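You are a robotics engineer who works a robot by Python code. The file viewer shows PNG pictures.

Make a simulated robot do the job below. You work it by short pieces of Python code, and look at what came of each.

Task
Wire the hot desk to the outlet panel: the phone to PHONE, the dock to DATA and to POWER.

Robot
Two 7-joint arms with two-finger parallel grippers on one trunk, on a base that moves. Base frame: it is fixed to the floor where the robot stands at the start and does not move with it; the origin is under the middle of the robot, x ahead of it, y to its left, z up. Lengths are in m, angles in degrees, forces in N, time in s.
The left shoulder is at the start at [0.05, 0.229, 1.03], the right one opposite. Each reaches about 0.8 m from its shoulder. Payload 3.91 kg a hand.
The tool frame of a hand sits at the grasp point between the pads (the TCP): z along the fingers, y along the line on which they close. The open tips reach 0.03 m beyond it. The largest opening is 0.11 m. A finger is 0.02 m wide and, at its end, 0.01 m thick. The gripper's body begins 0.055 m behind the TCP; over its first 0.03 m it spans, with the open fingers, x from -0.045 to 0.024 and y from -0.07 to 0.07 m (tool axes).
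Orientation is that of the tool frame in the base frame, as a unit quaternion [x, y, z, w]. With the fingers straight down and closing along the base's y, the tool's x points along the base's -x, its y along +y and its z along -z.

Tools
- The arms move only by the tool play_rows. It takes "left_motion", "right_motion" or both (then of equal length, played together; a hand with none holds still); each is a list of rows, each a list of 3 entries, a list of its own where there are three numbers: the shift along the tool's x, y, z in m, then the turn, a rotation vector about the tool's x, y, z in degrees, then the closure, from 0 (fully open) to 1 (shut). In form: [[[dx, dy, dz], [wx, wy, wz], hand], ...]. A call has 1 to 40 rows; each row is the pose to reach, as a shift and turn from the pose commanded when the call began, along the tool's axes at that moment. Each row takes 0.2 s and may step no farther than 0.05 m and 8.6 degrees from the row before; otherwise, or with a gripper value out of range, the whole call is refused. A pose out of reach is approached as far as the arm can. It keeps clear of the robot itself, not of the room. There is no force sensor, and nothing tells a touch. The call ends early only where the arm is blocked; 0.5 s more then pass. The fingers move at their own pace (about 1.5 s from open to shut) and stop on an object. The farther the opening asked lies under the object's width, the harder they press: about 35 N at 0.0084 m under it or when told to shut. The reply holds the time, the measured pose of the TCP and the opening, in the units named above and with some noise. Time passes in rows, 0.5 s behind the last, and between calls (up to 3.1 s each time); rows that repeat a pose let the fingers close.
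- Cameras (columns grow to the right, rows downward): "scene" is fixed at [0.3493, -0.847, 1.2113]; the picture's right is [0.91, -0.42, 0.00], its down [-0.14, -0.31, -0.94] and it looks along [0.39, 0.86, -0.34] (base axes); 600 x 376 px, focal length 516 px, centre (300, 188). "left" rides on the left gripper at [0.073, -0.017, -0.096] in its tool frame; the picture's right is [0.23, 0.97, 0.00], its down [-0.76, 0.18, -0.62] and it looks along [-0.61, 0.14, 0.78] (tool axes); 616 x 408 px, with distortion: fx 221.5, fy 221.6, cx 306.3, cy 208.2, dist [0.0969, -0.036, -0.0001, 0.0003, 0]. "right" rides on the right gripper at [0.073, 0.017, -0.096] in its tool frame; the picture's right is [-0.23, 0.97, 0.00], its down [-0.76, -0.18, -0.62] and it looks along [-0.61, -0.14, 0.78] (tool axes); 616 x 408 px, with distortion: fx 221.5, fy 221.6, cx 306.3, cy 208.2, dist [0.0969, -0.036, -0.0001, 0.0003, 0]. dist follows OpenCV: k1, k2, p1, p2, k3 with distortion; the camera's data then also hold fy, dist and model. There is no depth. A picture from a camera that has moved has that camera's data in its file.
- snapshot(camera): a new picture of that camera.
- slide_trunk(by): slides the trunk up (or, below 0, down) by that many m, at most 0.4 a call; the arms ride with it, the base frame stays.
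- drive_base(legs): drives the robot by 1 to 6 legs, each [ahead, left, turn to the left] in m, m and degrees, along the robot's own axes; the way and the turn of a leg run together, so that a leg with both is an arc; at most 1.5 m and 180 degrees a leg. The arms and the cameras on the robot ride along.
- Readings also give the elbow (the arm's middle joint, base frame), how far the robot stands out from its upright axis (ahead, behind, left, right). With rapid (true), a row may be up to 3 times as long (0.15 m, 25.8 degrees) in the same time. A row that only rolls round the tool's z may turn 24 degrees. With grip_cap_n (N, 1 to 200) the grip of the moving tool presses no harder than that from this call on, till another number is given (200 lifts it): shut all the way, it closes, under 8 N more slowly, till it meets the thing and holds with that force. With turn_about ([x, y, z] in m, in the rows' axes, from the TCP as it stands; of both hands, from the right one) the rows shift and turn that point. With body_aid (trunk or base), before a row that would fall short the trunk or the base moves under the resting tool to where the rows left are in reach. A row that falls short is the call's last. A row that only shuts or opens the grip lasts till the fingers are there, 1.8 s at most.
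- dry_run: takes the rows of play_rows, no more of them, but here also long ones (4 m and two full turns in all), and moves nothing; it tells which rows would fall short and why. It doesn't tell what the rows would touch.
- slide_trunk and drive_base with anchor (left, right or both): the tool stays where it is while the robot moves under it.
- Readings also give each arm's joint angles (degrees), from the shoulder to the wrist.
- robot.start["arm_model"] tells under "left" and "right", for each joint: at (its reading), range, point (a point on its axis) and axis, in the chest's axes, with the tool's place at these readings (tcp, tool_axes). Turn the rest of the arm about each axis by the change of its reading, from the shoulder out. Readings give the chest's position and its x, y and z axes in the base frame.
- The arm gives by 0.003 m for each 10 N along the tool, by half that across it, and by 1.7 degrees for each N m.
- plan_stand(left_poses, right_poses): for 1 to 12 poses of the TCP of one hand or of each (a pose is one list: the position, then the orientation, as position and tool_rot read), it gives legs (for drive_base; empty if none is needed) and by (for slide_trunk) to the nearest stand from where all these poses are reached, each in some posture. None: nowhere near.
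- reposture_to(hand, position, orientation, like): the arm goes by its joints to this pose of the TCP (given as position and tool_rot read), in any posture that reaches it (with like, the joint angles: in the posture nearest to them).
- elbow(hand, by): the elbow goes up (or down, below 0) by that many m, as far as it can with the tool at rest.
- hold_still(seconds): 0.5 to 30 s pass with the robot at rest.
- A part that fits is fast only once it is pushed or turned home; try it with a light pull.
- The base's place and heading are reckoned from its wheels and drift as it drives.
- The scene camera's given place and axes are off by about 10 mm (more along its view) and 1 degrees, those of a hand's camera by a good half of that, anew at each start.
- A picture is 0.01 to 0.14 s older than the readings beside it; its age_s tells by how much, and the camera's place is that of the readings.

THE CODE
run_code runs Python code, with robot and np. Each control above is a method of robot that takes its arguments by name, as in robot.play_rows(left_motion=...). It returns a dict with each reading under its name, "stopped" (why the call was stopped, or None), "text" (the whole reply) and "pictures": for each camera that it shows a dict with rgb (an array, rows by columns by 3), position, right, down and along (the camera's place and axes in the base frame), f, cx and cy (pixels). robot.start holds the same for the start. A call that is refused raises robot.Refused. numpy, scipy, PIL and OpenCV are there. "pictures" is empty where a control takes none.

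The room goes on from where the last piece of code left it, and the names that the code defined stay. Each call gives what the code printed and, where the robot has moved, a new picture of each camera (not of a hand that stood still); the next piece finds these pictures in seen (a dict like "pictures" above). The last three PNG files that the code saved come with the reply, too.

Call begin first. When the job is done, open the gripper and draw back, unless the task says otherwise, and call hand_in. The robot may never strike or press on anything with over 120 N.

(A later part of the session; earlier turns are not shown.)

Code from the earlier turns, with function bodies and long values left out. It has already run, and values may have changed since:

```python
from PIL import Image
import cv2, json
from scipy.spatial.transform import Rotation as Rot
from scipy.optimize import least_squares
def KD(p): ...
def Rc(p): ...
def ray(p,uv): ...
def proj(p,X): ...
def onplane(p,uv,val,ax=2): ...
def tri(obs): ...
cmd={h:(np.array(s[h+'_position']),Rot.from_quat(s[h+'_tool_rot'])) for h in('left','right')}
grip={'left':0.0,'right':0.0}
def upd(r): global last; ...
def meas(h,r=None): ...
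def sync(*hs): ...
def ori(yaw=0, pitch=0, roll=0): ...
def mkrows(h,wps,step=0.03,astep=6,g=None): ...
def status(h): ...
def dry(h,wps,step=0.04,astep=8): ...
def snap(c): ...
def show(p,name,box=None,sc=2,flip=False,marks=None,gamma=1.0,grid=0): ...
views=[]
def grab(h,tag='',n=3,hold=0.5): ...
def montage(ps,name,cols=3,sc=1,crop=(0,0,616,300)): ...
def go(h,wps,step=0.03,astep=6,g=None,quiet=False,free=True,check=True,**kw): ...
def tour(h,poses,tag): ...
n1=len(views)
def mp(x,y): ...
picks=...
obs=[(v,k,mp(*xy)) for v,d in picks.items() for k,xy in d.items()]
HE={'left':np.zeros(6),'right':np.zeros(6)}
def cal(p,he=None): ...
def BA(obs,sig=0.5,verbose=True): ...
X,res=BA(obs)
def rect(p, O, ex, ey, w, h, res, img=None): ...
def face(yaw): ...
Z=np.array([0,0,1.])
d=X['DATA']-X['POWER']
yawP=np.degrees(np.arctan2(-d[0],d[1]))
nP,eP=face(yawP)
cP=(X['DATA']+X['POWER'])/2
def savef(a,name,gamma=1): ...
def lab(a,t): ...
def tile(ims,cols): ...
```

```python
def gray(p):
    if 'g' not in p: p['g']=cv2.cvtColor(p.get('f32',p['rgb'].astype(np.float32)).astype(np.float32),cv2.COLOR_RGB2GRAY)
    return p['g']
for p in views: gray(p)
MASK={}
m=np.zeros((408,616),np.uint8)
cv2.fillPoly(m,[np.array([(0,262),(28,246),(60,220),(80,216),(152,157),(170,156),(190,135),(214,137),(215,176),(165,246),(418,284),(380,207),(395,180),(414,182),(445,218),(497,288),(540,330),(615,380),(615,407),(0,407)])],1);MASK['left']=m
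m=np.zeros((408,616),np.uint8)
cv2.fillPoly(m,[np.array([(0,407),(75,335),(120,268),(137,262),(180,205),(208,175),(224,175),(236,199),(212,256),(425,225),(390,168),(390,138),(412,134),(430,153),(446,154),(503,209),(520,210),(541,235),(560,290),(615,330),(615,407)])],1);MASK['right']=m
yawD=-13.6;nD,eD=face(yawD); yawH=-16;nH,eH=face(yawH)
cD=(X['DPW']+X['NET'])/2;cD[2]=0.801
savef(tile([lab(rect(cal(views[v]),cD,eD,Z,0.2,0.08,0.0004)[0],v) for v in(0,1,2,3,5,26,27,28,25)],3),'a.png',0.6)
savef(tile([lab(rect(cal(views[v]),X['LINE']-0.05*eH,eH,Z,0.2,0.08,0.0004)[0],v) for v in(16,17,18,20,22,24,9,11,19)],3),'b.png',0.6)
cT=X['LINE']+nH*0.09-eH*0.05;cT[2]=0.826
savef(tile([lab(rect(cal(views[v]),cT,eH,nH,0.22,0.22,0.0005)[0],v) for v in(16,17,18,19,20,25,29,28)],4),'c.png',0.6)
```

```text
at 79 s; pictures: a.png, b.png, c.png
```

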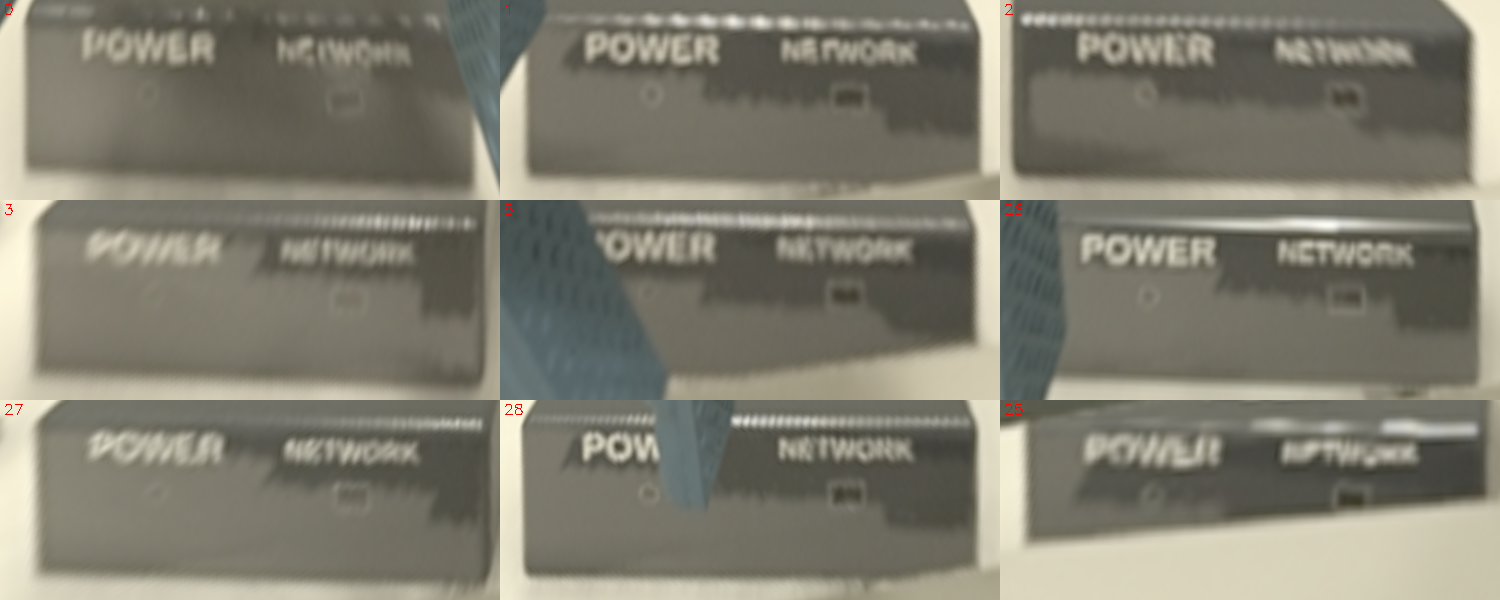

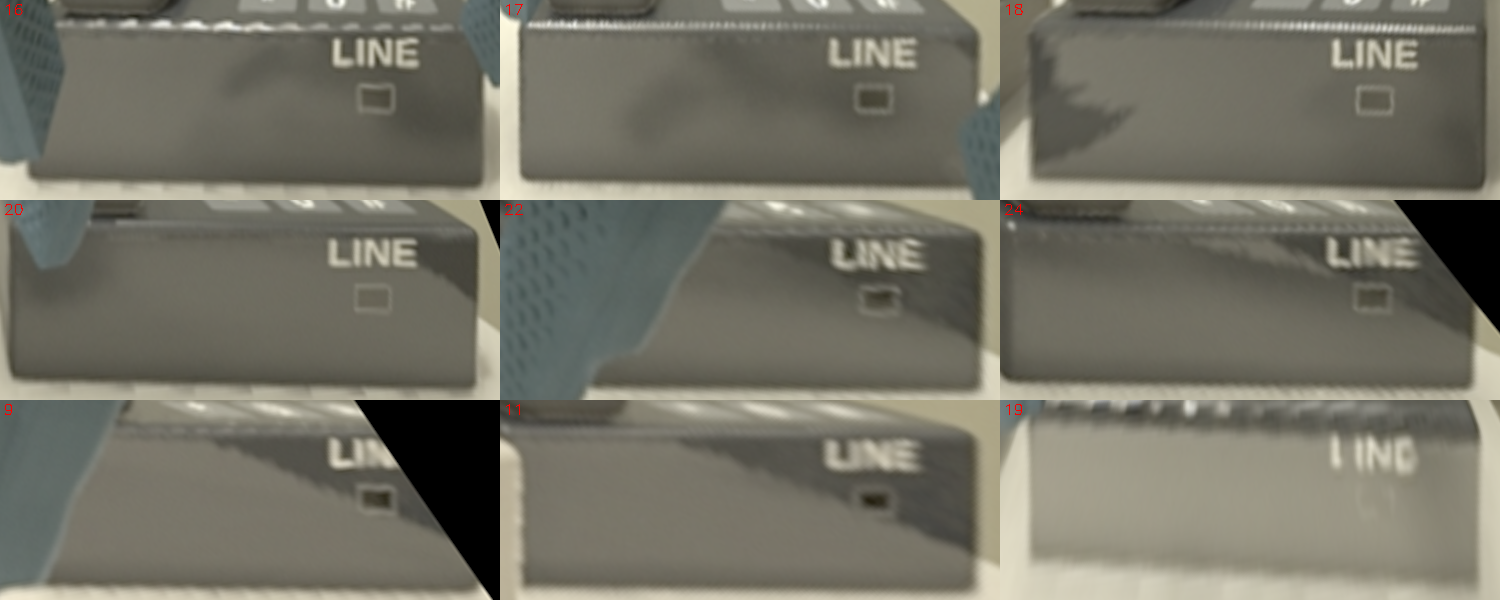

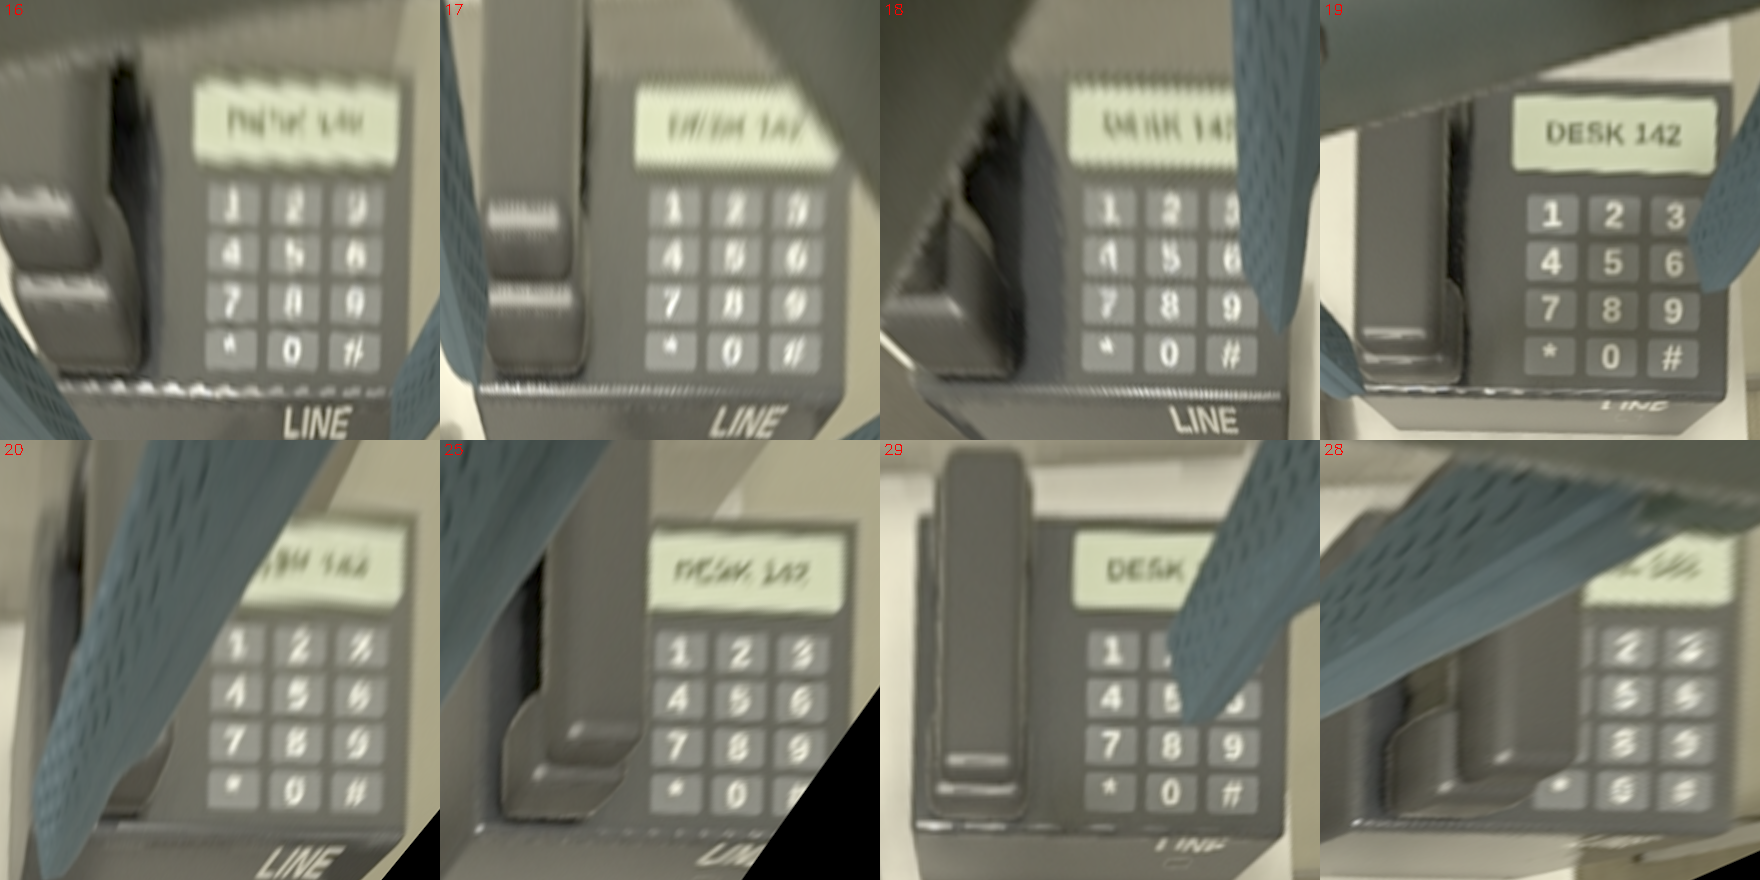

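```python
from scipy.ndimage import gaussian_filter
from scipy.sparse import lil_matrix
yawD=-14.6;nD,eD=face(yawD); yawH=-17;nH,eH=face(yawH)
F={}  # name: dict(X,ex,ey,w,h,ref view)
def addF(k,Xp,ex,ey,w,h,ref):
    p=cal(views[ref]);F[k]=dict(X=np.array(Xp,float),ex=ex,ey=ey,w=w,h=h,ref=ref,uv=proj(p,Xp)[0])
def blob(p,O,ex,ey,w=0.026,h=0.018,res=0.0002):
    g,_,_=rect(p,O,ex,ey,w,h,res,gray(p));bg=np.median(np.r_[g[0],g[-1],g[:,0],g[:,-1]])
    lo=np.percentile(g,4);m=np.clip((bg-g)/(bg-lo),0,1);m=(m>0.4).astype(np.uint8)
    n,l,st,ce=cv2.connectedComponentsWithStats(m);i=1+np.argmax(st[1:,4])
    c=ce[i];return O+ex*(c[0]-(g.shape[1]-1)/2)*res-ey*(c[1]-(g.shape[0]-1)/2)*res,st[i,2:4]*res
for k,ref in(('DATA',22),('FAX',23),('PHONE',21),('POWER',21)):
    c,sz=blob(cal(views[ref]),X[k],eP,Z);print(k,c,sz)
    addF(k,c,eP,Z,0.024,0.016,ref)
    for j,o in enumerate((-0.012,0.012)): addF(k+'t%d'%j,c+Z*0.0195+eP*o,eP,Z,0.028,0.018,ref)
addF('LINE',X['LINE'],eH,Z,0.022,0.018,18);addF('LINEt',X['LINE']+Z*0.018,eH,Z,0.042,0.014,18)
for i in range(3):
    for j in range(4): addF('key%d%d'%(i,j),cT+face(-16)[1]*(0.005+0.031*i)+face(-16)[0]*(-0.069+0.024*j),eH,nH,0.031,0.024,19)
addF('DPWt',X['DPW']+Z*0.016,eD,Z,0.06,0.014,26);addF('NETt',X['NET']+Z*0.017,eD,Z,0.06,0.012,26)
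addF('NET',X['NET'],eD,Z,0.022,0.018,28);addF('DPW',X['DPW'],eD,Z,0.014,0.014,1)
for j,o in enumerate((-0.008,0.022)): addF('O%d'%j,X['O']+eD*o,eD,nD,0.032,0.026,0)
for i,o in enumerate((-0.05,0.006,0.062)):
    for j,o2 in enumerate((0.03,0.066)): addF('vent%d%d'%(i,j),X['O']+eD*o+nD*o2,eD,nD,0.04,0.02,0)
VP={}
def calv(v):
    p=cal(views[v])
    return cal(p,VP[v]) if v in VP else p
def prep(g,s,res): 
    return gaussian_filter(g,s/res)-gaussian_filter(g,0.005/res)
def match(p,f,search=0.004,res=0.00025,pref=None):
    pr=pref or calv(f['ref']);n=np.cross(f['ex'],f['ey'])
    o,dd=ray(pr,f['uv']);Xr=o+dd*((f['X']-o)@n)/(dd@n)
    v_=f['X']-p['position'];dist=np.linalg.norm(v_);cs=-(v_@n)/dist
    if cs<0.3 or v_@p['along']<0.3*dist: return None
    W,H=f['w']+2*search,f['h']+2*search
    g,u,v=rect(p,f['X'],f['ex'],f['ey'],W,H,res,gray(p));k=int(round(search/res))
    uu,vv=u[k//2:-k//2,k//2:-k//2],v[k//2:-k//2,k//2:-k//2]
    if uu.min()<1 or uu.max()>614 or vv.min()<1 or vv.max()>406: return None
    mk=p.get('mask',MASK[p['hand']])
    if mk[vv.astype(int),uu.astype(int)].any(): return None
    t,_,_=rect(pr,Xr,f['ex'],f['ey'],W,H,res,gray(pr))
    t=prep(t,0.0006,res)[k:-k,k:-k];g=prep(g,0.0006,res)
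    c=cv2.matchTemplate(g,t,cv2.TM_CCOEFF_NORMED);iy,ix=np.unravel_index(c.argmax(),c.shape)
    if min(ix,iy)<1 or ix>c.shape[1]-2 or iy>c.shape[0]-2: return None
    sx=ix+0.5*(c[iy,ix-1]-c[iy,ix+1])/(c[iy,ix-1]-2*c[iy,ix]+c[iy,ix+1])-k
    sy=iy+0.5*(c[iy-1,ix]-c[iy+1,ix])/(c[iy-1,ix]-2*c[iy,ix]+c[iy+1,ix])-k
    Xm=f['X']+f['ex']*sx*res-f['ey']*sy*res
    return proj(p,Xm)[0],c.max(),np.array([sx,-sy])*res
def collect(vs,thr=0.8):
    o=[]
    for v in vs:
        p=calv(v)
        for k,f in F.items():
            m=match(p,f)
            if m is not None and m[1]>thr: o.append((v,k,m[0]))
    return o
def BA2(obs,sig=0.25,sp=0.0006,sr=0.0025,fixhe=False):
    from collections import Counter
    cnt=Counter(k for _,k,_ in obs);obs=[o for o in obs if cnt[o[1]]>=3]
    names=sorted({k for _,k,_ in obs}); ix={k:i for i,k in enumerate(names)}
    byv={}
    for v,k,uv in obs: byv.setdefault(v,[]).append((ix[k],uv))
    byv={v:(np.array([a for a,_ in l]),np.array([b for _,b in l],float)) for v,l in byv.items()};vs=list(byv)
    nX=3*len(names)
    def f(x):
        he={'left':x[:6],'right':x[6:12]};Xx=x[12:12+nX].reshape(-1,3);vp=x[12+nX:].reshape(-1,6);r=[]
        for j,(v,(ii,uv)) in enumerate(byv.items()):
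            r.append(((proj(cal(cal(views[v],he[views[v]['hand']]),vp[j]),Xx[ii])-uv)/sig).ravel())
        r.append(x[:12]/np.array([.006]*3+[.012]*3+[.006]*3+[.012]*3))
        r.append((vp/np.array([sp]*3+[sr]*3)).ravel())
        return np.concatenate(r)
    x0=np.r_[HE['left'],HE['right'],np.ravel([F[k]['X'] for k in names]),np.ravel([VP.get(v,np.zeros(6)) for v in vs])]
    sol=least_squares(f,x0,loss='soft_l1',f_scale=1.5,x_scale=1e-3,max_nfev=15)
    x=sol.x;HE['left']=x[:6].copy();HE['right']=x[6:12].copy()
    sd=np.sqrt(np.diag(np.linalg.inv(sol.jac.T@sol.jac)))
    for k,i in ix.items(): F[k]['X']=x[12+3*i:15+3*i].copy();F[k]['n']=cnt[k]
    for j,v in enumerate(vs): VP[v]=x[12+nX+6*j:18+nX+6*j].copy()
    res=np.array([proj(calv(v),F[k]['X'])[0]-uv for v,k,uv in obs])
    for h,o in(('left',0),('right',6)): print(h,(HE[h][:3]*1e3).round(2),np.degrees(HE[h][3:]).round(2),'sd',(sd[o:o+3]*1e3).round(2),np.degrees(sd[o+3:o+6]).round(2))
    print('rms',res.std(),'med',np.median(np.abs(res)),len(obs))
    return obs,res
for it in range(2):
    ob,res=BA2(collect(range(len(views))))
for k,f in F.items(): print(k,f['X'],f.get('n'))
for v in VP: print(v,sum(o[0]==v for o in ob),(VP[v][:3]*1e3).round(2),np.degrees(VP[v][3:]).round(2))
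```

```text
DATA [0.7625 0.0559 0.7984] [0.0136 0.0096]
FAX [ 0.7543 -0.0146  0.8009] [0.0134 0.0092]
PHONE [ 0.7457 -0.0834  0.8   ] [0.0132 0.0092]
POWER [ 0.7382 -0.1532  0.7991] [0.0066 0.0068]
left [-0.7  -0.96  6.23] [-0.24  0.6  -0.31] sd [0.68 0.83 0.8 ] [0.12 0.11 0.1 ]
right [ 1.46  2.96 -4.18] [-0.33 -0.1   0.08] sd [0.61 0.83 0.77] [0.13 0.09 0.09]
rms 0.07082472127499753 med 0.03981163283509659 283
left [-0.59 -0.94  6.11] [-0.23  0.59 -0.29] sd [0.68 0.81 0.79] [0.12 0.11 0.09]
right [ 1.6   2.97 -4.33] [-0.31 -0.13  0.1 ] sd [0.61 0.81 0.77] [0.13 0.09 0.09]
rms 0.07182134103583002 med 0.04011410886504052 297
DATA [0.7633 0.055  0.7999] 9
DATAt0 [0.7652 0.0671 0.8191] 7
DATAt1 [0.7624 0.0433 0.8191] 8
FAX [ 0.7551 -0.0146  0.7997] 14
FAXt0 [ 0.7568 -0.0026  0.8191] 9
FAXt1 [ 0.754  -0.0266  0.8191] 14
PHONE [ 0.7467 -0.0843  0.7996] 12
PHONEt0 [ 0.7485 -0.0724  0.8189] 9
PHONEt1 [ 0.7456 -0.0962  0.8189] 9
POWER [ 0.7384 -0.1538  0.7994] 11
POWERt0 [ 0.7402 -0.142   0.8186] 5
POWERt1 [ 0.7374 -0.1656  0.8186] 4
LINE [ 0.7245 -0.3817  0.7992] 7
LINEt [ 0.7249 -0.3817  0.817 ] 7
key00 [ 0.7566 -0.3442  0.8273] 10
key01 [ 0.7794 -0.3509  0.8272] 7
key02 [ 0.802  -0.3574  0.8272] 6
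key03 [ 0.8247 -0.3638  0.8271] 6
key10 [ 0.7482 -0.3738  0.8271] 9
key11 [ 0.7709 -0.3803  0.8272] 8
key12 [ 0.7935 -0.3868  0.8271] 8
key13 [ 0.8161 -0.3931  0.8271] 8
key20 [ 0.7397 -0.4033  0.827 ] 6
key21 [ 0.7625 -0.4097  0.8272] 5
key22 [ 0.7851 -0.4163  0.827 ] 6
key23 [ 0.8077 -0.4225  0.8272] 5
DPWt [0.9347 0.0213 0.8148] 9
NETt [ 0.915  -0.0559  0.8174] 10
NET [ 0.9153 -0.0558  0.7982] 5
DPW [0.9348 0.0227 0.7979] 4
O0 [ 0.9543 -0.0098  0.8279] 8
O1 [ 0.9468 -0.039   0.8278] 10
vent00 [0.9942 0.0235 0.8278] 7
vent01 [1.0291 0.0146 0.8277] 5
vent10 [ 0.9801 -0.031   0.828 ] 9
vent11 [ 1.0143 -0.0398  0.8283] 4
vent20 [ 0.9662 -0.0856  0.8276] 9
vent21 [ 1.0003 -0.0945  0.828 ] 8
0 11 [-0.31  0.29 -0.42] [-0.04 -0.08  0.01]
1 10 [ 0.45 -0.22  0.02] [ 0.02  0.1  -0.07]
2 10 [-0.13 -0.11  0.3 ] [0.02 0.01 0.02]
3 10 [-0.11 -0.11 -0.32] [-0.01 -0.05  0.03]
4 9 [0.03 0.22 0.02] [-0.05  0.02  0.1 ]
5 17 [-0.31 -0.72  0.15] [ 0.13 -0.03 -0.02]
6 11 [0.08 0.46 0.1 ] [-0.11  0.02 -0.07]
7 9 [-0.39  0.76  0.46] [-0.08 -0.04 -0.04]
8 6 [0.58 0.36 0.15] [-0.08  0.09  0.02]
9 7 [ 0.36 -0.41  0.68] [ 0.06  0.   -0.  ]
10 6 [ 0.18 -0.21 -1.02] [ 0.09  0.08 -0.01]
11 7 [-0.26 -0.05 -0.18] [ 0.03 -0.06  0.06]
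12 8 [-0.21 -0.12 -0.1 ] [-0.02 -0.05 -0.05]
15 4 [ 0.12 -0.08  0.03] [0.03 0.02 0.02]
16 16 [ 0.24 -0.31 -0.36] [ 0.02  0.08 -0.  ]
17 13 [ 0.08  0.06 -0.21] [-0.04  0.01  0.02]
18 12 [-0.18 -0.14  0.26] [ 0.04 -0.04  0.  ]
19 12 [0.07 0.31 0.66] [-0.01 -0.06 -0.03]
20 22 [-1.06 -0.03 -0.21] [ 0.03  0.07 -0.03]
21 8 [-0.37 -0.18  0.22] [ 0.02 -0.08  0.02]
22 11 [0.48 0.45 0.19] [-0.11  0.08 -0.01]
23 7 [ 0.08 -0.4   0.14] [0.07 0.02 0.03]
24 10 [ 0.29 -0.08 -0.09] [ 0.02 -0.   -0.07]
25 21 [ 0.37  0.42 -0.07] [-0.1   0.07 -0.04]
26 9 [-0.3   0.16  0.07] [-0.05 -0.09 -0.  ]
27 9 [0.34 0.01 0.07] [-0.02  0.06  0.05]
28 14 [-0.17 -0.2  -0.18] [ 0.08 -0.08  0.06]
29 8 [-0.15 -0.01 -0.49] [ 0.03 -0.06  0.  ]
at 79 s; pictures: none, as the robot has not moved
```

```python
go('right',[((0.62,-0.40,0.98),ori(0,10))])
go('left',[((0.69,-0.02,0.89),ori(-15,20))])
p0,R0=cmd['left'];rollL=[]
for a in (0,-20,-40,-20,0,20,40,20,0):
    go('left',[(p0,R0*Rot.from_euler('z',a,degrees=True))],free=False)
    rollL.append(grab('left','roll%d'%a)['id'])
montage([views[i] for i in rollL],'a.png')
```

```text
right t 80.6 pos [ 0.6197 -0.4017  0.9792] err mm [-0.3 -1.7 -0.8] rot err [ 0.3 -0.1  0.5] w 0.1102 J [117.4, 68.0, -94.6, 117.8, -77.3, 95.5, -140.2]
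left t 83.0 pos [ 0.6885 -0.0211  0.8887] err mm [-1.5 -1.1 -1.3] rot err [0.5 0.1 0. ] w 0.11 J [110.6, 36.6, -103.5, 126.4, -97.3, 77.9, -94.2]
left t 83.2 pos [ 0.6884 -0.0211  0.8888] err mm [-1.6 -1.1 -1.2] rot err [0.4 0.1 0. ] w 0.11 J [110.6, 36.8, -103.5, 126.5, -97.4, 77.9, -94.3]
left t 85.0 pos [ 0.6884 -0.021   0.889 ] err mm [-1.6 -1.  -1. ] rot err [ 0.3 -0.  -0.3] w 0.11 J [109.3, 37.1, -102.2, 126.6, -97.9, 78.8, -74.6]
left t 86.7 pos [ 0.688  -0.0216  0.8889] err mm [-2.  -1.6 -1.1] rot err [0.3 0.1 0.2] w 0.11 J [108.7, 37.0, -101.7, 126.4, -98.1, 79.4, -54.1]
left t 88.3 pos [ 0.689  -0.0202  0.8897] err mm [-1.  -0.2 -0.3] rot err [ 0.1  0.  -0.4] w 0.11 J [109.0, 37.4, -102.1, 126.6, -98.1, 78.8, -74.8]
left t 90.1 pos [ 0.6886 -0.0207  0.8897] err mm [-1.4 -0.7 -0.3] rot err [ 0.3 -0.1 -0. ] w 0.11 J [110.7, 37.0, -103.6, 126.7, -97.6, 77.7, -94.2]
left t 91.7 pos [ 0.6877 -0.0223  0.8891] err mm [-2.3 -2.3 -0.9] rot err [ 0.3 -0.   0.2] w 0.11 J [110.9, 36.8, -103.9, 126.6, -97.4, 77.5, -114.0]
left t 93.4 pos [ 0.6878 -0.0223  0.8892] err mm [-2.2 -2.3 -0.8] rot err [ 0.2 -0.2 -0. ] w 0.11 J [111.2, 36.8, -104.2, 126.6, -97.3, 77.2, -133.9]
left t 95.0 pos [ 0.6879 -0.022   0.8893] err mm [-2.1 -2.  -0.7] rot err [ 0.1  0.1 -0.1] w 0.11 J [110.8, 37.0, -103.9, 126.6, -97.4, 77.3, -114.3]
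left t 96.7 pos [ 0.6876 -0.0226  0.8889] err mm [-2.4 -2.6 -1.1] rot err [ 0.2  0.1 -0. ] w 0.11 J [109.6, 37.0, -102.7, 126.5, -97.7, 78.4, -94.4]
at 97 s; pictures: scene, right, left, a.png
```

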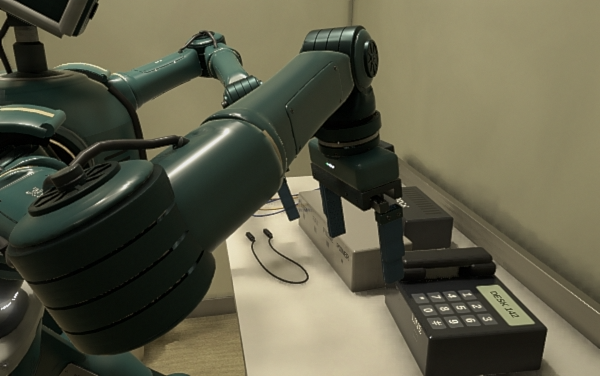

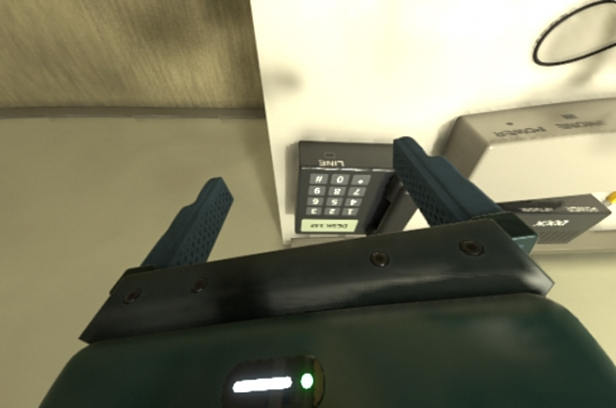

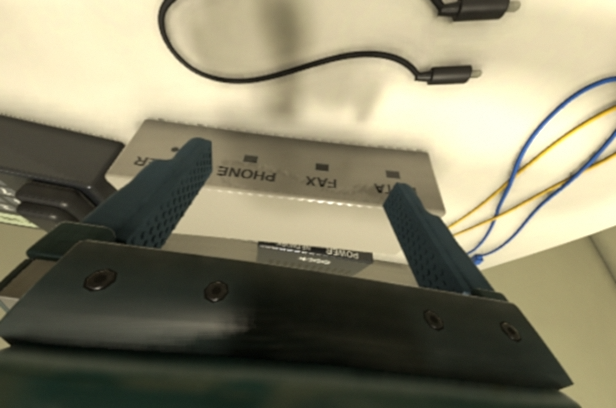

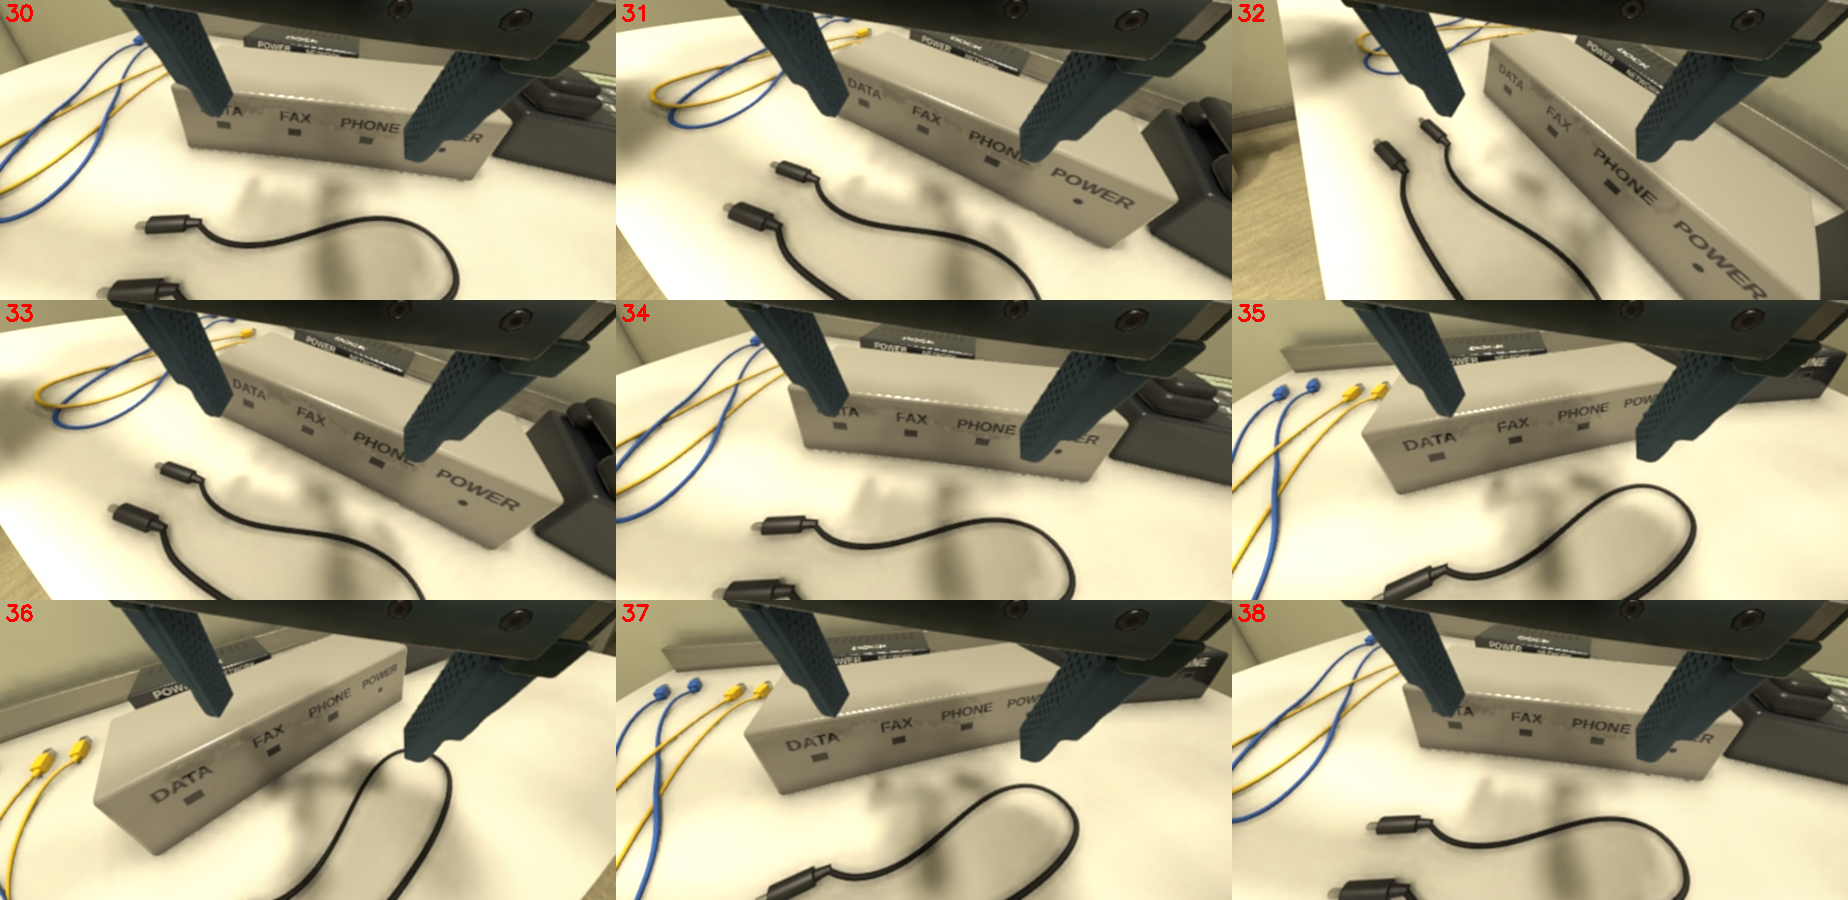

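```python
def setgrip(h,g,n=1,**kw):
    r=upd(robot.play_rows(**{h+'_motion':[[[0,0,0],[0,0,0],float(g)]]*n},**kw));grip[h]=g
    print(h,'width',r[h+'_grip_width'],r['stopped']);return r
go('left',[((0.77,0.0,0.90),ori(-20,0))])
finL=[]
for g in (0,0.3,0.55,0.73,0.87,1.0):
    setgrip('left',g);finL.append(grab('left','fin')['id'])
montage([views[i] for i in finL],'a.png',cols=3,sc=2,crop=(150,110,450,290))
show(views[finL[4]],'b.png',(220,130,380,280),7,True,grid=10,gamma=0.6);
```

```text
left t 98.4 pos [0.7698 0.0014 0.9011] err mm [-0.2  1.4  1.1] rot err [-0.1  0.1  0.3] w 0.11 J [106.4, 34.5, -101.4, 96.2, -76.6, 86.7, -129.3]
left width 0.11 None
left width 0.0768 None
left width 0.05 None
left width 0.03 None
left width 0.014 None
left width 0.0 None
at 105 s; pictures: scene, left, a.png, b.png
```

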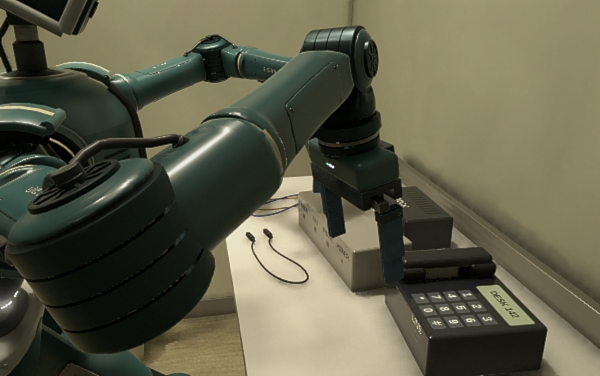

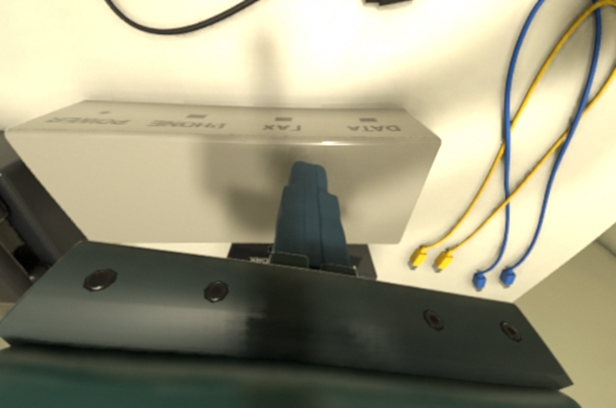

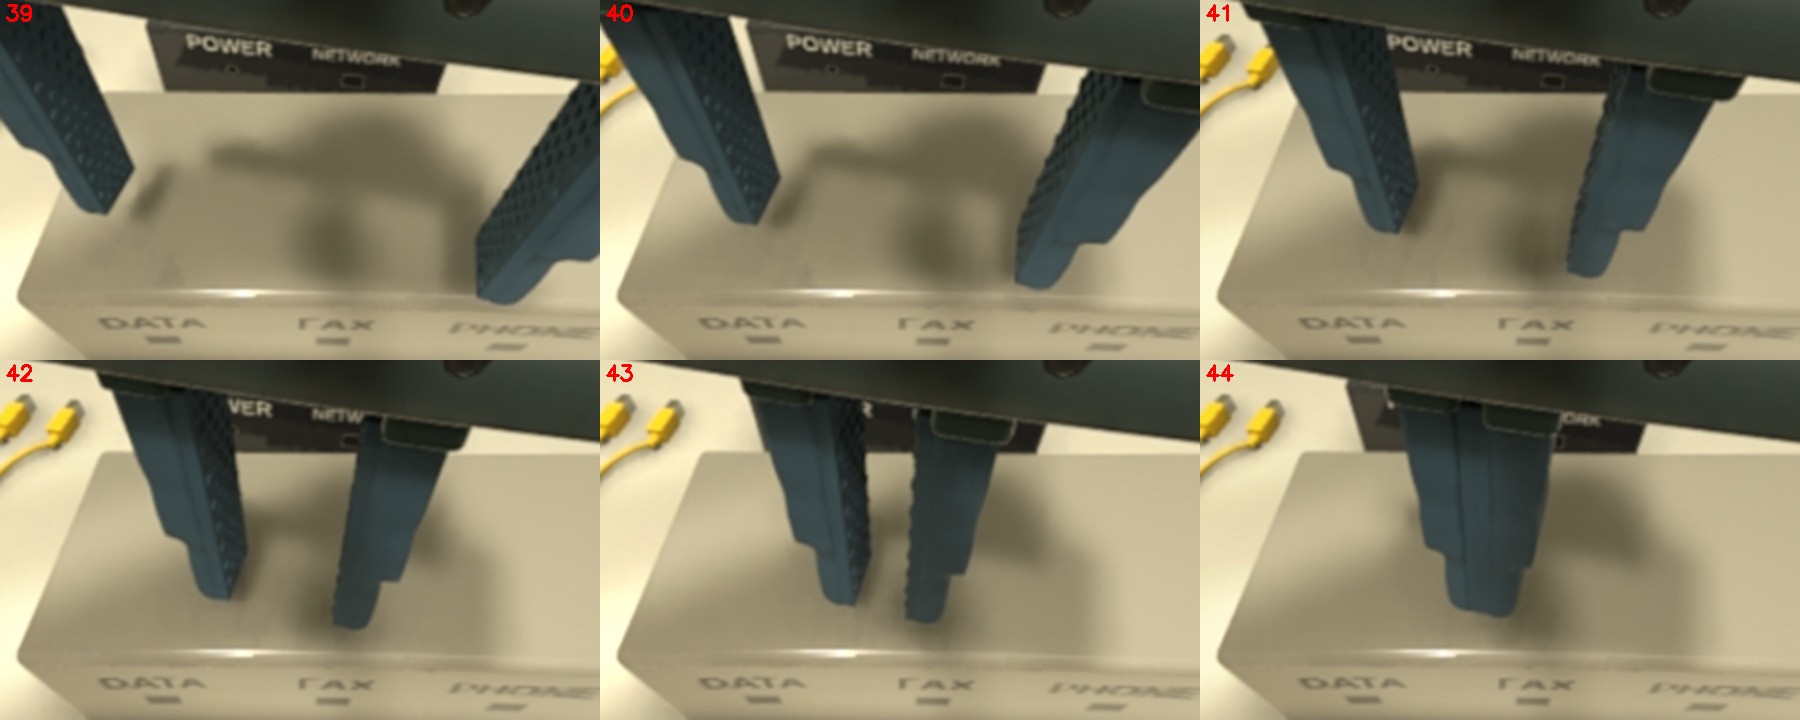

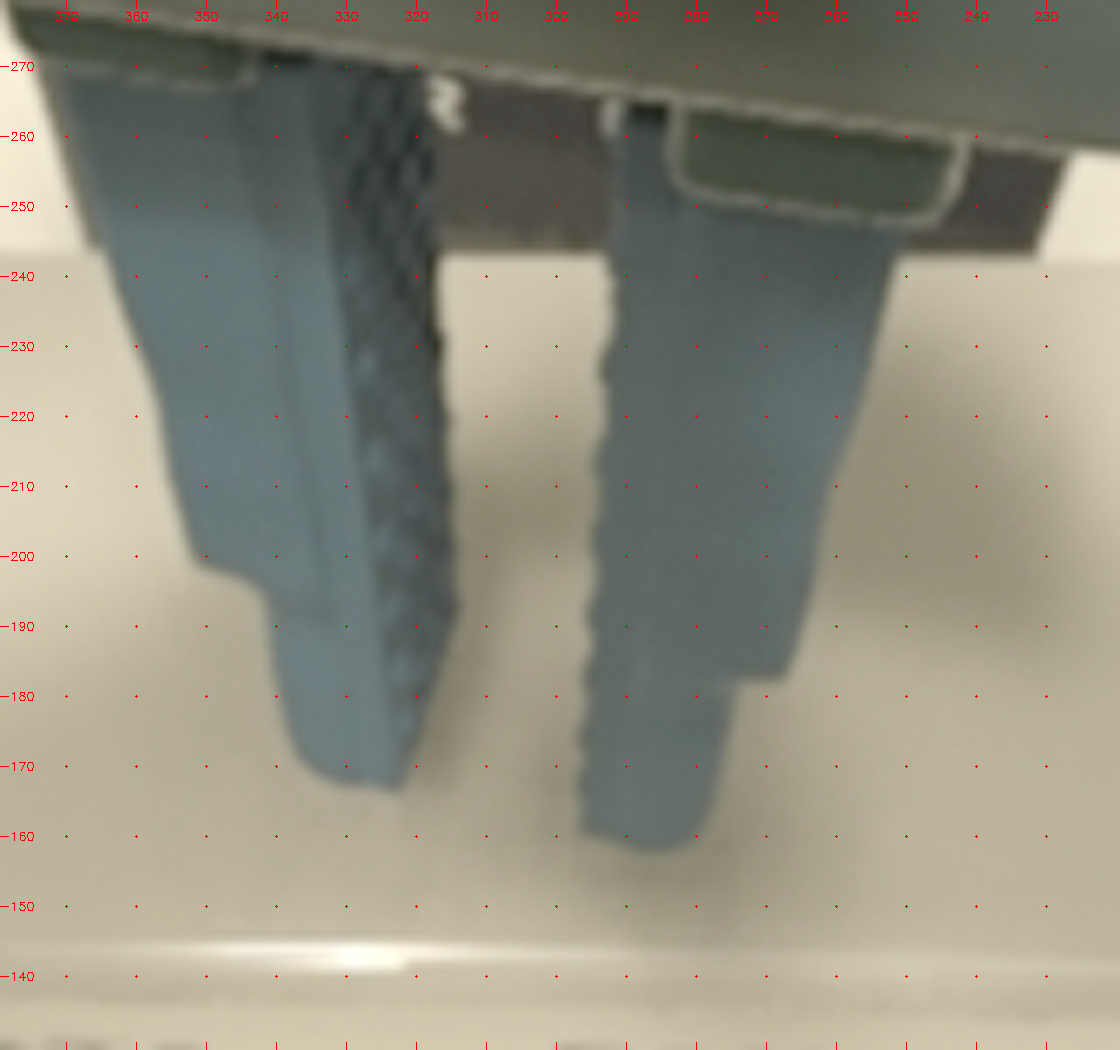

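```python
for it in range(2): ob,res=BA2(collect(list(range(39))))
NOM={}
for h in('left','right'):
    vs=[p for p in views if p['hand']==h]
    Rm=Rot.concatenate([p['tR'].inv()*Rot.from_matrix(Rc(p)) for p in vs]).mean()
    tm=np.mean([(Rot.from_matrix(Rc(p))*Rm.inv()).inv().apply(p['position']-p['tp']) for p in vs],0)
    NOM[h]=(tm,Rm);print(h,tm,Rm.as_matrix().T)
def toolcam(h):
    tm,Rm=NOM[h];R=Rm.as_matrix()
    p=dict(position=tm,right=R[:,0],down=R[:,1],along=R[:,2],f=221.5,fy=221.6,cx=306.3,cy=208.2,dist=np.array([0.0969,-0.036,-0.0001,0.0003,0]),hand=h)
    return cal(p)
def mq(x,y): return (449.5-(x+.5)/2,289.5-(y+.5)/2)
cor={'+n':[(.11,mq(106,214)),(.0768,mq(157,225)),(.05,mq(198,234)),(.03,mq(230,240)),(.014,(322.3,166.5))],
'+f':[(.11,mq(134,168)),(.0768,mq(180,177)),(.05,mq(218,187)),(.03,mq(247,192)),(.014,(314,193))],
'-n':[(.11,mq(476,295)),(.0768,mq(415,283)),(.05,mq(367,271)),(.03,mq(333,264)),(.014,(296.3,160))],
'-f':[(.11,mq(476,236)),(.0768,mq(417,232))]}
tc=toolcam('left');print(tc['position'])
for k,l in cor.items():
    sg=1 if k[0]=='+' else -1
    print(k,tri([({**tc,'position':tc['position']-np.array([0,sg*w/2,0])},uv) for w,uv in l]))
    print([onplane(tc,uv,0.03)-np.array([0,sg*w/2,0]) for w,uv in l])
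```

```text
left [-0.57 -0.96  5.85] [-0.28  0.6  -0.3 ] sd [0.5  0.69 0.75] [0.1  0.09 0.08]
right [ 1.59  2.94 -4.3 ] [-0.33 -0.13  0.09] sd [0.52 0.74 0.74] [0.12 0.09 0.08]
rms 0.06784689308299947 med 0.038803366866446254 378
left [-0.58 -0.96  5.83] [-0.28  0.6  -0.31] sd [0.49 0.69 0.75] [0.1  0.08 0.08]
right [ 1.6   2.94 -4.32] [-0.33 -0.13  0.09] sd [0.51 0.74 0.74] [0.12 0.08 0.08]
rms 0.06791981152570742 med 0.037752010630939026 381
left [ 0.0731 -0.0165 -0.0962] [[ 0.2276  0.9738 -0.0003]
 [-0.7616  0.1778 -0.6232]
 [-0.6068  0.1421  0.782 ]]
right [ 0.0724  0.017  -0.0958] [[-0.2275  0.9738 -0.0005]
 [-0.7614 -0.1782 -0.6233]
 [-0.607  -0.1414  0.782 ]]
[ 0.0702 -0.0164 -0.091 ]
+n (array([0.0105, 0.0014, 0.0282]), [0.0002, 0.0001, 0.0002, 0.0002, 0.0003])
[array([0.0095, 0.0027, 0.03  ]), array([0.0096, 0.0021, 0.03  ]), array([0.0097, 0.002 , 0.03  ]), array([0.0095, 0.0017, 0.03  ]), array([0.0096, 0.0021, 0.03  ])]
+f (array([-0.0085,  0.0017,  0.0286]), [0.0001, 0.0001, 0.0007, 0.0004, 0.0009])
[array([-0.0095,  0.0026,  0.03  ]), array([-0.0095,  0.0025,  0.03  ]), array([-0.0086,  0.0019,  0.03  ]), array([-0.0089,  0.0019,  0.03  ]), array([-0.0105,  0.0023,  0.03  ])]
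-n (array([ 0.0096, -0.0002,  0.0303]), [0.0005, 0.0002, 0.0001, 0.0001, 0.0003])
[array([ 0.0093, -0.    ,  0.03  ]), array([ 0.0099, -0.0003,  0.03  ]), array([ 0.0096, -0.0002,  0.03  ]), array([ 0.0098, -0.0003,  0.03  ]), array([ 0.01  , -0.0001,  0.03  ])]
-f (array([-0.0057,  0.0008,  0.0259]), [0.0012, 0.0012])
[array([-0.0098, -0.0006,  0.03  ]), array([-0.0069, -0.    ,  0.03  ])]
at 105 s; pictures: none, as the robot has not moved
```

```python
ZD=0.765
def toolpose(p):
    # tool pose from the (possibly localised) calibrated camera
    tc=toolcam(p['hand']);R=Rot.from_matrix(Rc(p))*Rot.from_matrix(Rc(tc)).inv()
    return p['position']-R.apply(tc['position']),R
def fmask(h,w):
    tc=toolcam(h);m=np.zeros((408,616),np.uint8)
    for sg in(1,-1):
        pts=[(x,sg*y,z) for x in(-0.011,0.011) for y,z in((w/2-0.001,0.031),(w/2+0.012,0.031),(w/2+0.018,0.008),(w/2-0.001,-0.05),(w/2+0.024,-0.04))]
        cv2.fillConvexPoly(m,cv2.convexHull(proj(tc,np.array(pts)).astype(np.int32)),1)
        pts=[(x,sg*y,z) for x in(-0.018,0.02) for y,z in((w/2,-0.036),(w/2+0.024,-0.036),(w/2,-0.056),(w/2+0.024,-0.056))]
        cv2.fillConvexPoly(m,cv2.convexHull(proj(tc,np.array(pts)).astype(np.int32)),1)
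    poly=[(0,330),(78,237),(300,264),(512,299),(615,400),(615,407),(0,407)] if h=='left' else [(0,407),(75,335),(124,267),(300,240),(490,216),(560,290),(615,330),(615,407)]
    cv2.fillPoly(m,[np.array(poly)],1);return m
def loc(p,keys=None,thr=0.8,verbose=True,search=0.004,sp=0.0008,sr=0.002):
    gray(p);p['mask']=fmask(p['hand'],p['w']);vp=np.zeros(6)
    for it in range(2):
        q=cal(cal(p),vp);o=[]
        for k,f in F.items():
            if keys is not None and not k.startswith(tuple(keys)): continue
            m=match(q,f,search=search)
            if m is not None and m[1]>thr: o.append((k,m[0]))
        if not o: 
            if verbose: print('no features')
            return cal(p)
        Xs=np.array([F[k]['X'] for k,_ in o]);uv=np.array([u for _,u in o])
        def f(x): return np.r_[((proj(cal(cal(p),x),Xs)-uv)/0.2).ravel(),x/np.array([sp]*3+[sr]*3)]
        sol=least_squares(f,vp,loss='soft_l1',x_scale=1e-3);vp=sol.x
    VP[p['id']]=vp;q=calv(p['id'])
    if verbose: print('view',p['id'],'n',len(o),'shift',(Rc(q)@vp[:3]*1e3).round(2),'rot',np.degrees(Rc(q)@vp[3:]).round(2),'rms',(proj(q,Xs)-uv).std().round(3),[k for k,_ in o])
    return q
setgrip('left',0.6)
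go('left',[((0.70,0.05,0.88),ori(30,0)),((0.68,0.075,0.85),ori(85,0))])
pk=grab('left','k');q=loc(pk)
ims=[lab(rect(calv(v),(0.675,0.075,ZD+0.0065),[0,-1,0],[1,0,0],0.1,0.1,0.0002)[0],v) for v in(pk['id'],13,30,11,12,25)]
savef(tile(ims,3),'a.png',0.7)
```

```text
left width 0.0439 None
left t 110.4 pos [0.681  0.0762 0.8494] err mm [ 1.   1.2 -0.6] rot err [ 0.3 -0.  -0.3] w 0.0439 J [111.8, 51.5, -113.1, 123.5, -81.8, 78.2, -16.5]
view 45 n 3 shift [0.62 0.04 0.54] rot [ 0.03 -0.03  0.01] rms 0.065 ['DATA', 'DATAt0', 'DATAt1']
at 111 s; pictures: scene, left, a.png
```

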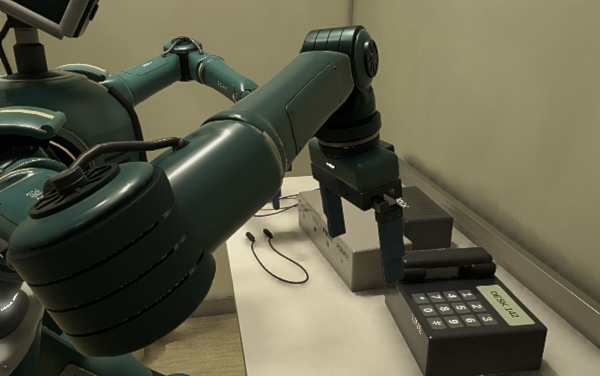

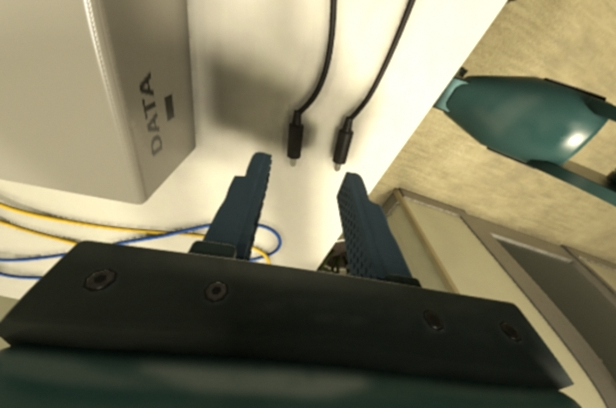

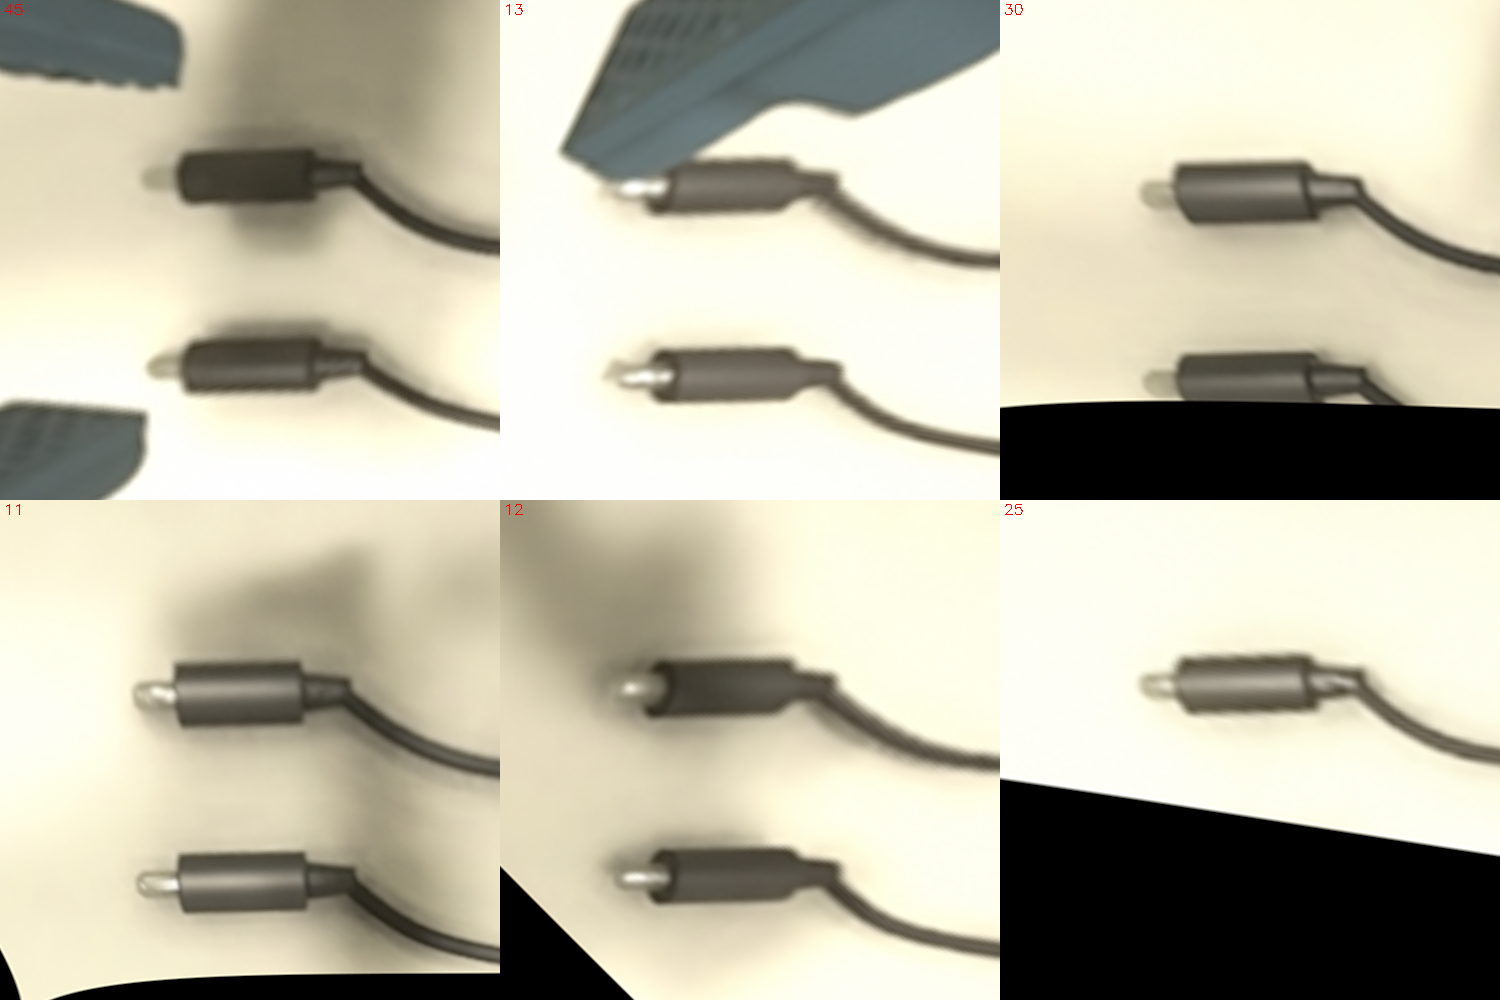

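```python
from scipy.ndimage import map_coordinates
def cyl(x0,x1,r0,r1=None,n=32):
    r1=r0 if r1 is None else r1;a=np.linspace(0,2*np.pi,n,endpoint=False)
    return np.vstack([np.c_[np.full(n,x0),r0*np.cos(a),r0*np.sin(a)],np.c_[np.full(n,x1),r1*np.cos(a),r1*np.sin(a)]])
def box(x0,x1,w,h,dz=0): return np.array([(x,y,z+dz) for x in(x0,x1) for y in(-w/2,w/2) for z in(-h/2,h/2)])
def hull(p,Xw):
    uv=proj(p,Xw);i=cv2.convexHull(uv.astype(np.float32),returnPoints=False)[:,0];H=uv[i]
    a=np.sum(H[:,0]*np.roll(H[:,1],-1)-np.roll(H[:,0],-1)*H[:,1])
    return H if a>0 else H[::-1]
def sdist(H,q):
    A=H;B=np.roll(H,-1,0);d=B-A;L=np.linalg.norm(d,axis=1)+1e-9;n=np.c_[d[:,1],-d[:,0]]/L[:,None]
    return (((q[:,None]-A[None])*n[None]).sum(2))[:,L>1e-3].max(1)
def hsamp(H,sp=1.0):
    B=np.roll(H,-1,0);d=B-H;L=np.linalg.norm(d,axis=1);c=np.r_[0,np.cumsum(L)];s=np.arange(0.5,c[-1],sp)
    i=np.searchsorted(c,s)-1;t=(s-c[i])/L[i]
    return H[i]+d[i]*t[:,None],np.c_[d[i,1],-d[i,0]]/L[i,None]
def edges(p,g,H,others=(),rng=2.5,sign=1,thr=6,mask=None):
    q,n=hsamp(H);ok=np.ones(len(q),bool)
    for O in others: ok&=sdist(O,q)>1.5
    ok&=(q[:,0]>4)&(q[:,0]<611)&(q[:,1]>4)&(q[:,1]<403);q,n=q[ok],n[ok]
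    if mask is not None and len(q): 
        ok=mask[q[:,1].round().astype(int),q[:,0].round().astype(int)]==0;q,n=q[ok],n[ok]
    if len(q)==0: return np.zeros((0,2))
    t=np.arange(-rng-.5,rng+.51,0.1);S=q[:,None]+n[:,None]*t[None,:,None]
    v=map_coordinates(g,[S[...,1],S[...,0]],order=3);d=(v[:,10:]-v[:,:-10]);d=np.abs(d) if sign==0 else d*sign
    j=d.argmax(1);ok=(j>0)&(j<d.shape[1]-1)&(d.max(1)>thr)
    return (q+n*t[5:-5][j][:,None])[ok]
def pose5(x): return np.array(x[:3]),Rot.from_euler('ZYX',[x[3],-x[4],x[5] if len(x)>5 else 0],degrees=True)
def fitmodel(ps,model,x0,sig,imgf,use=(0,),signs=None,rngs=(3,2,1.5),masks=None):
    # model(x)-> list of world point clouds ; sig: prior sd
    x=np.array(x0,float);x0=x.copy();sig=np.array(sig,float)
    for rng in rngs:
        E=[]
        for j,p in enumerate(ps):
            Hs=[hull(p,P) for P in model(x)]
            mk=masks[j] if masks is not None else fmask(p['hand'],p['w'])
            for u in use:
                e=edges(p,imgf(p),Hs[u],[H for i,H in enumerate(Hs) if i!=u],rng,signs[u] if signs else 1,mask=mk)
                if len(e): E.append((j,u,e))
        def f(z):
            xx=x0+z*sig;M=model(xx)
            return np.concatenate([sdist(hull(ps[j],M[u]),e)/0.3 for j,u,e in E]+[z])
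        sol=least_squares(f,(x-x0)/sig,loss='soft_l1',diff_step=None,x_scale=1,jac='3-point');x=x0+sol.x*sig
    r=sol.fun[:-len(x)]*0.3
    return x,dict(E=E,med=np.median(np.abs(r)),n=len(r),sd=np.sqrt(np.diag(np.linalg.inv(sol.jac.T@sol.jac)))*sig)
def overlay(p,parts,pad=18,sc=8,gamma=0.7,pts=None,size=None,extra=()):
    Hs=[hull(p,P) for P in parts];A=np.vstack(Hs);c=(A.min(0)+A.max(0))/2;hw=size or int((A.max(0)-A.min(0)).max()/2+pad)
    M=np.array([[-sc,0,sc*(c[0]+hw)],[0,-sc,sc*(c[1]+hw)]]);a=(255*(p['rgb']/255.)**gamma).astype(np.uint8)
    b=cv2.warpAffine(a,M,(2*hw*sc,2*hw*sc),flags=cv2.INTER_CUBIC);T=lambda u:(np.asarray(u)@M[:,:2].T+M[:,2])
    for H in Hs: cv2.polylines(b,[(T(H)*16).astype(np.int32)],True,(0,255,0),1,cv2.LINE_AA,4)
    for H in extra: cv2.polylines(b,[(T(proj(p,H))*16).astype(np.int32)],True,(255,0,255),1,cv2.LINE_AA,4)
    if pts is not None:
        for u in T(pts): cv2.circle(b,(int(u[0]),int(u[1])),1,(255,0,0),-1)
    return lab(b,p.get('id',''))
def barrel(x,r=0.0053,L=0.025):
    t,R=pose5(x)  # origin: shoulder (front of body)
    return [t+R.apply(P) for P in(cyl(-L,0,r),np.vstack([cyl(0,0.0065,0.00275),cyl(0.0065,0.009,0.00275,0.0015)]),cyl(-L-0.010,-L,0.0025,0.003))]
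vs=[45,13,30,11,12,25,31,8,21];ps=[calv(v) for v in vs]
K={}
for nm,x0 in(('k2',[0.688,0.0905,0.770,92,0]),('k1',[0.650,0.090,0.770,92,0])):
    x,info=fitmodel(ps,lambda x:barrel(x[:5],x[5],x[6]),x0+[0.0053,0.025],[.003,.003,.003,5,3,.001,.002],gray)
    print(nm,x,info['med'],info['n'],info['sd']);K[nm]=x
x=K['k2'];savef(tile([overlay(p,barrel(x[:5],x[5],x[6]),size=36,sc=7) for p in ps],3),'a.png')
```

```text
k2 [ 0.6893  0.0903  0.7656 91.1762 -0.2875  0.0057  0.0252] 0.10284037511257327 624 [0.     0.0001 0.0001 0.1756 0.3442 0.     0.0001]
k1 [ 0.6503  0.0895  0.7656 91.0755 -0.4591  0.0057  0.0253] 0.1994265428566706 663 [0.     0.     0.0001 0.1064 0.2915 0.     0.0001]
at 111 s; pictures: a.png
```

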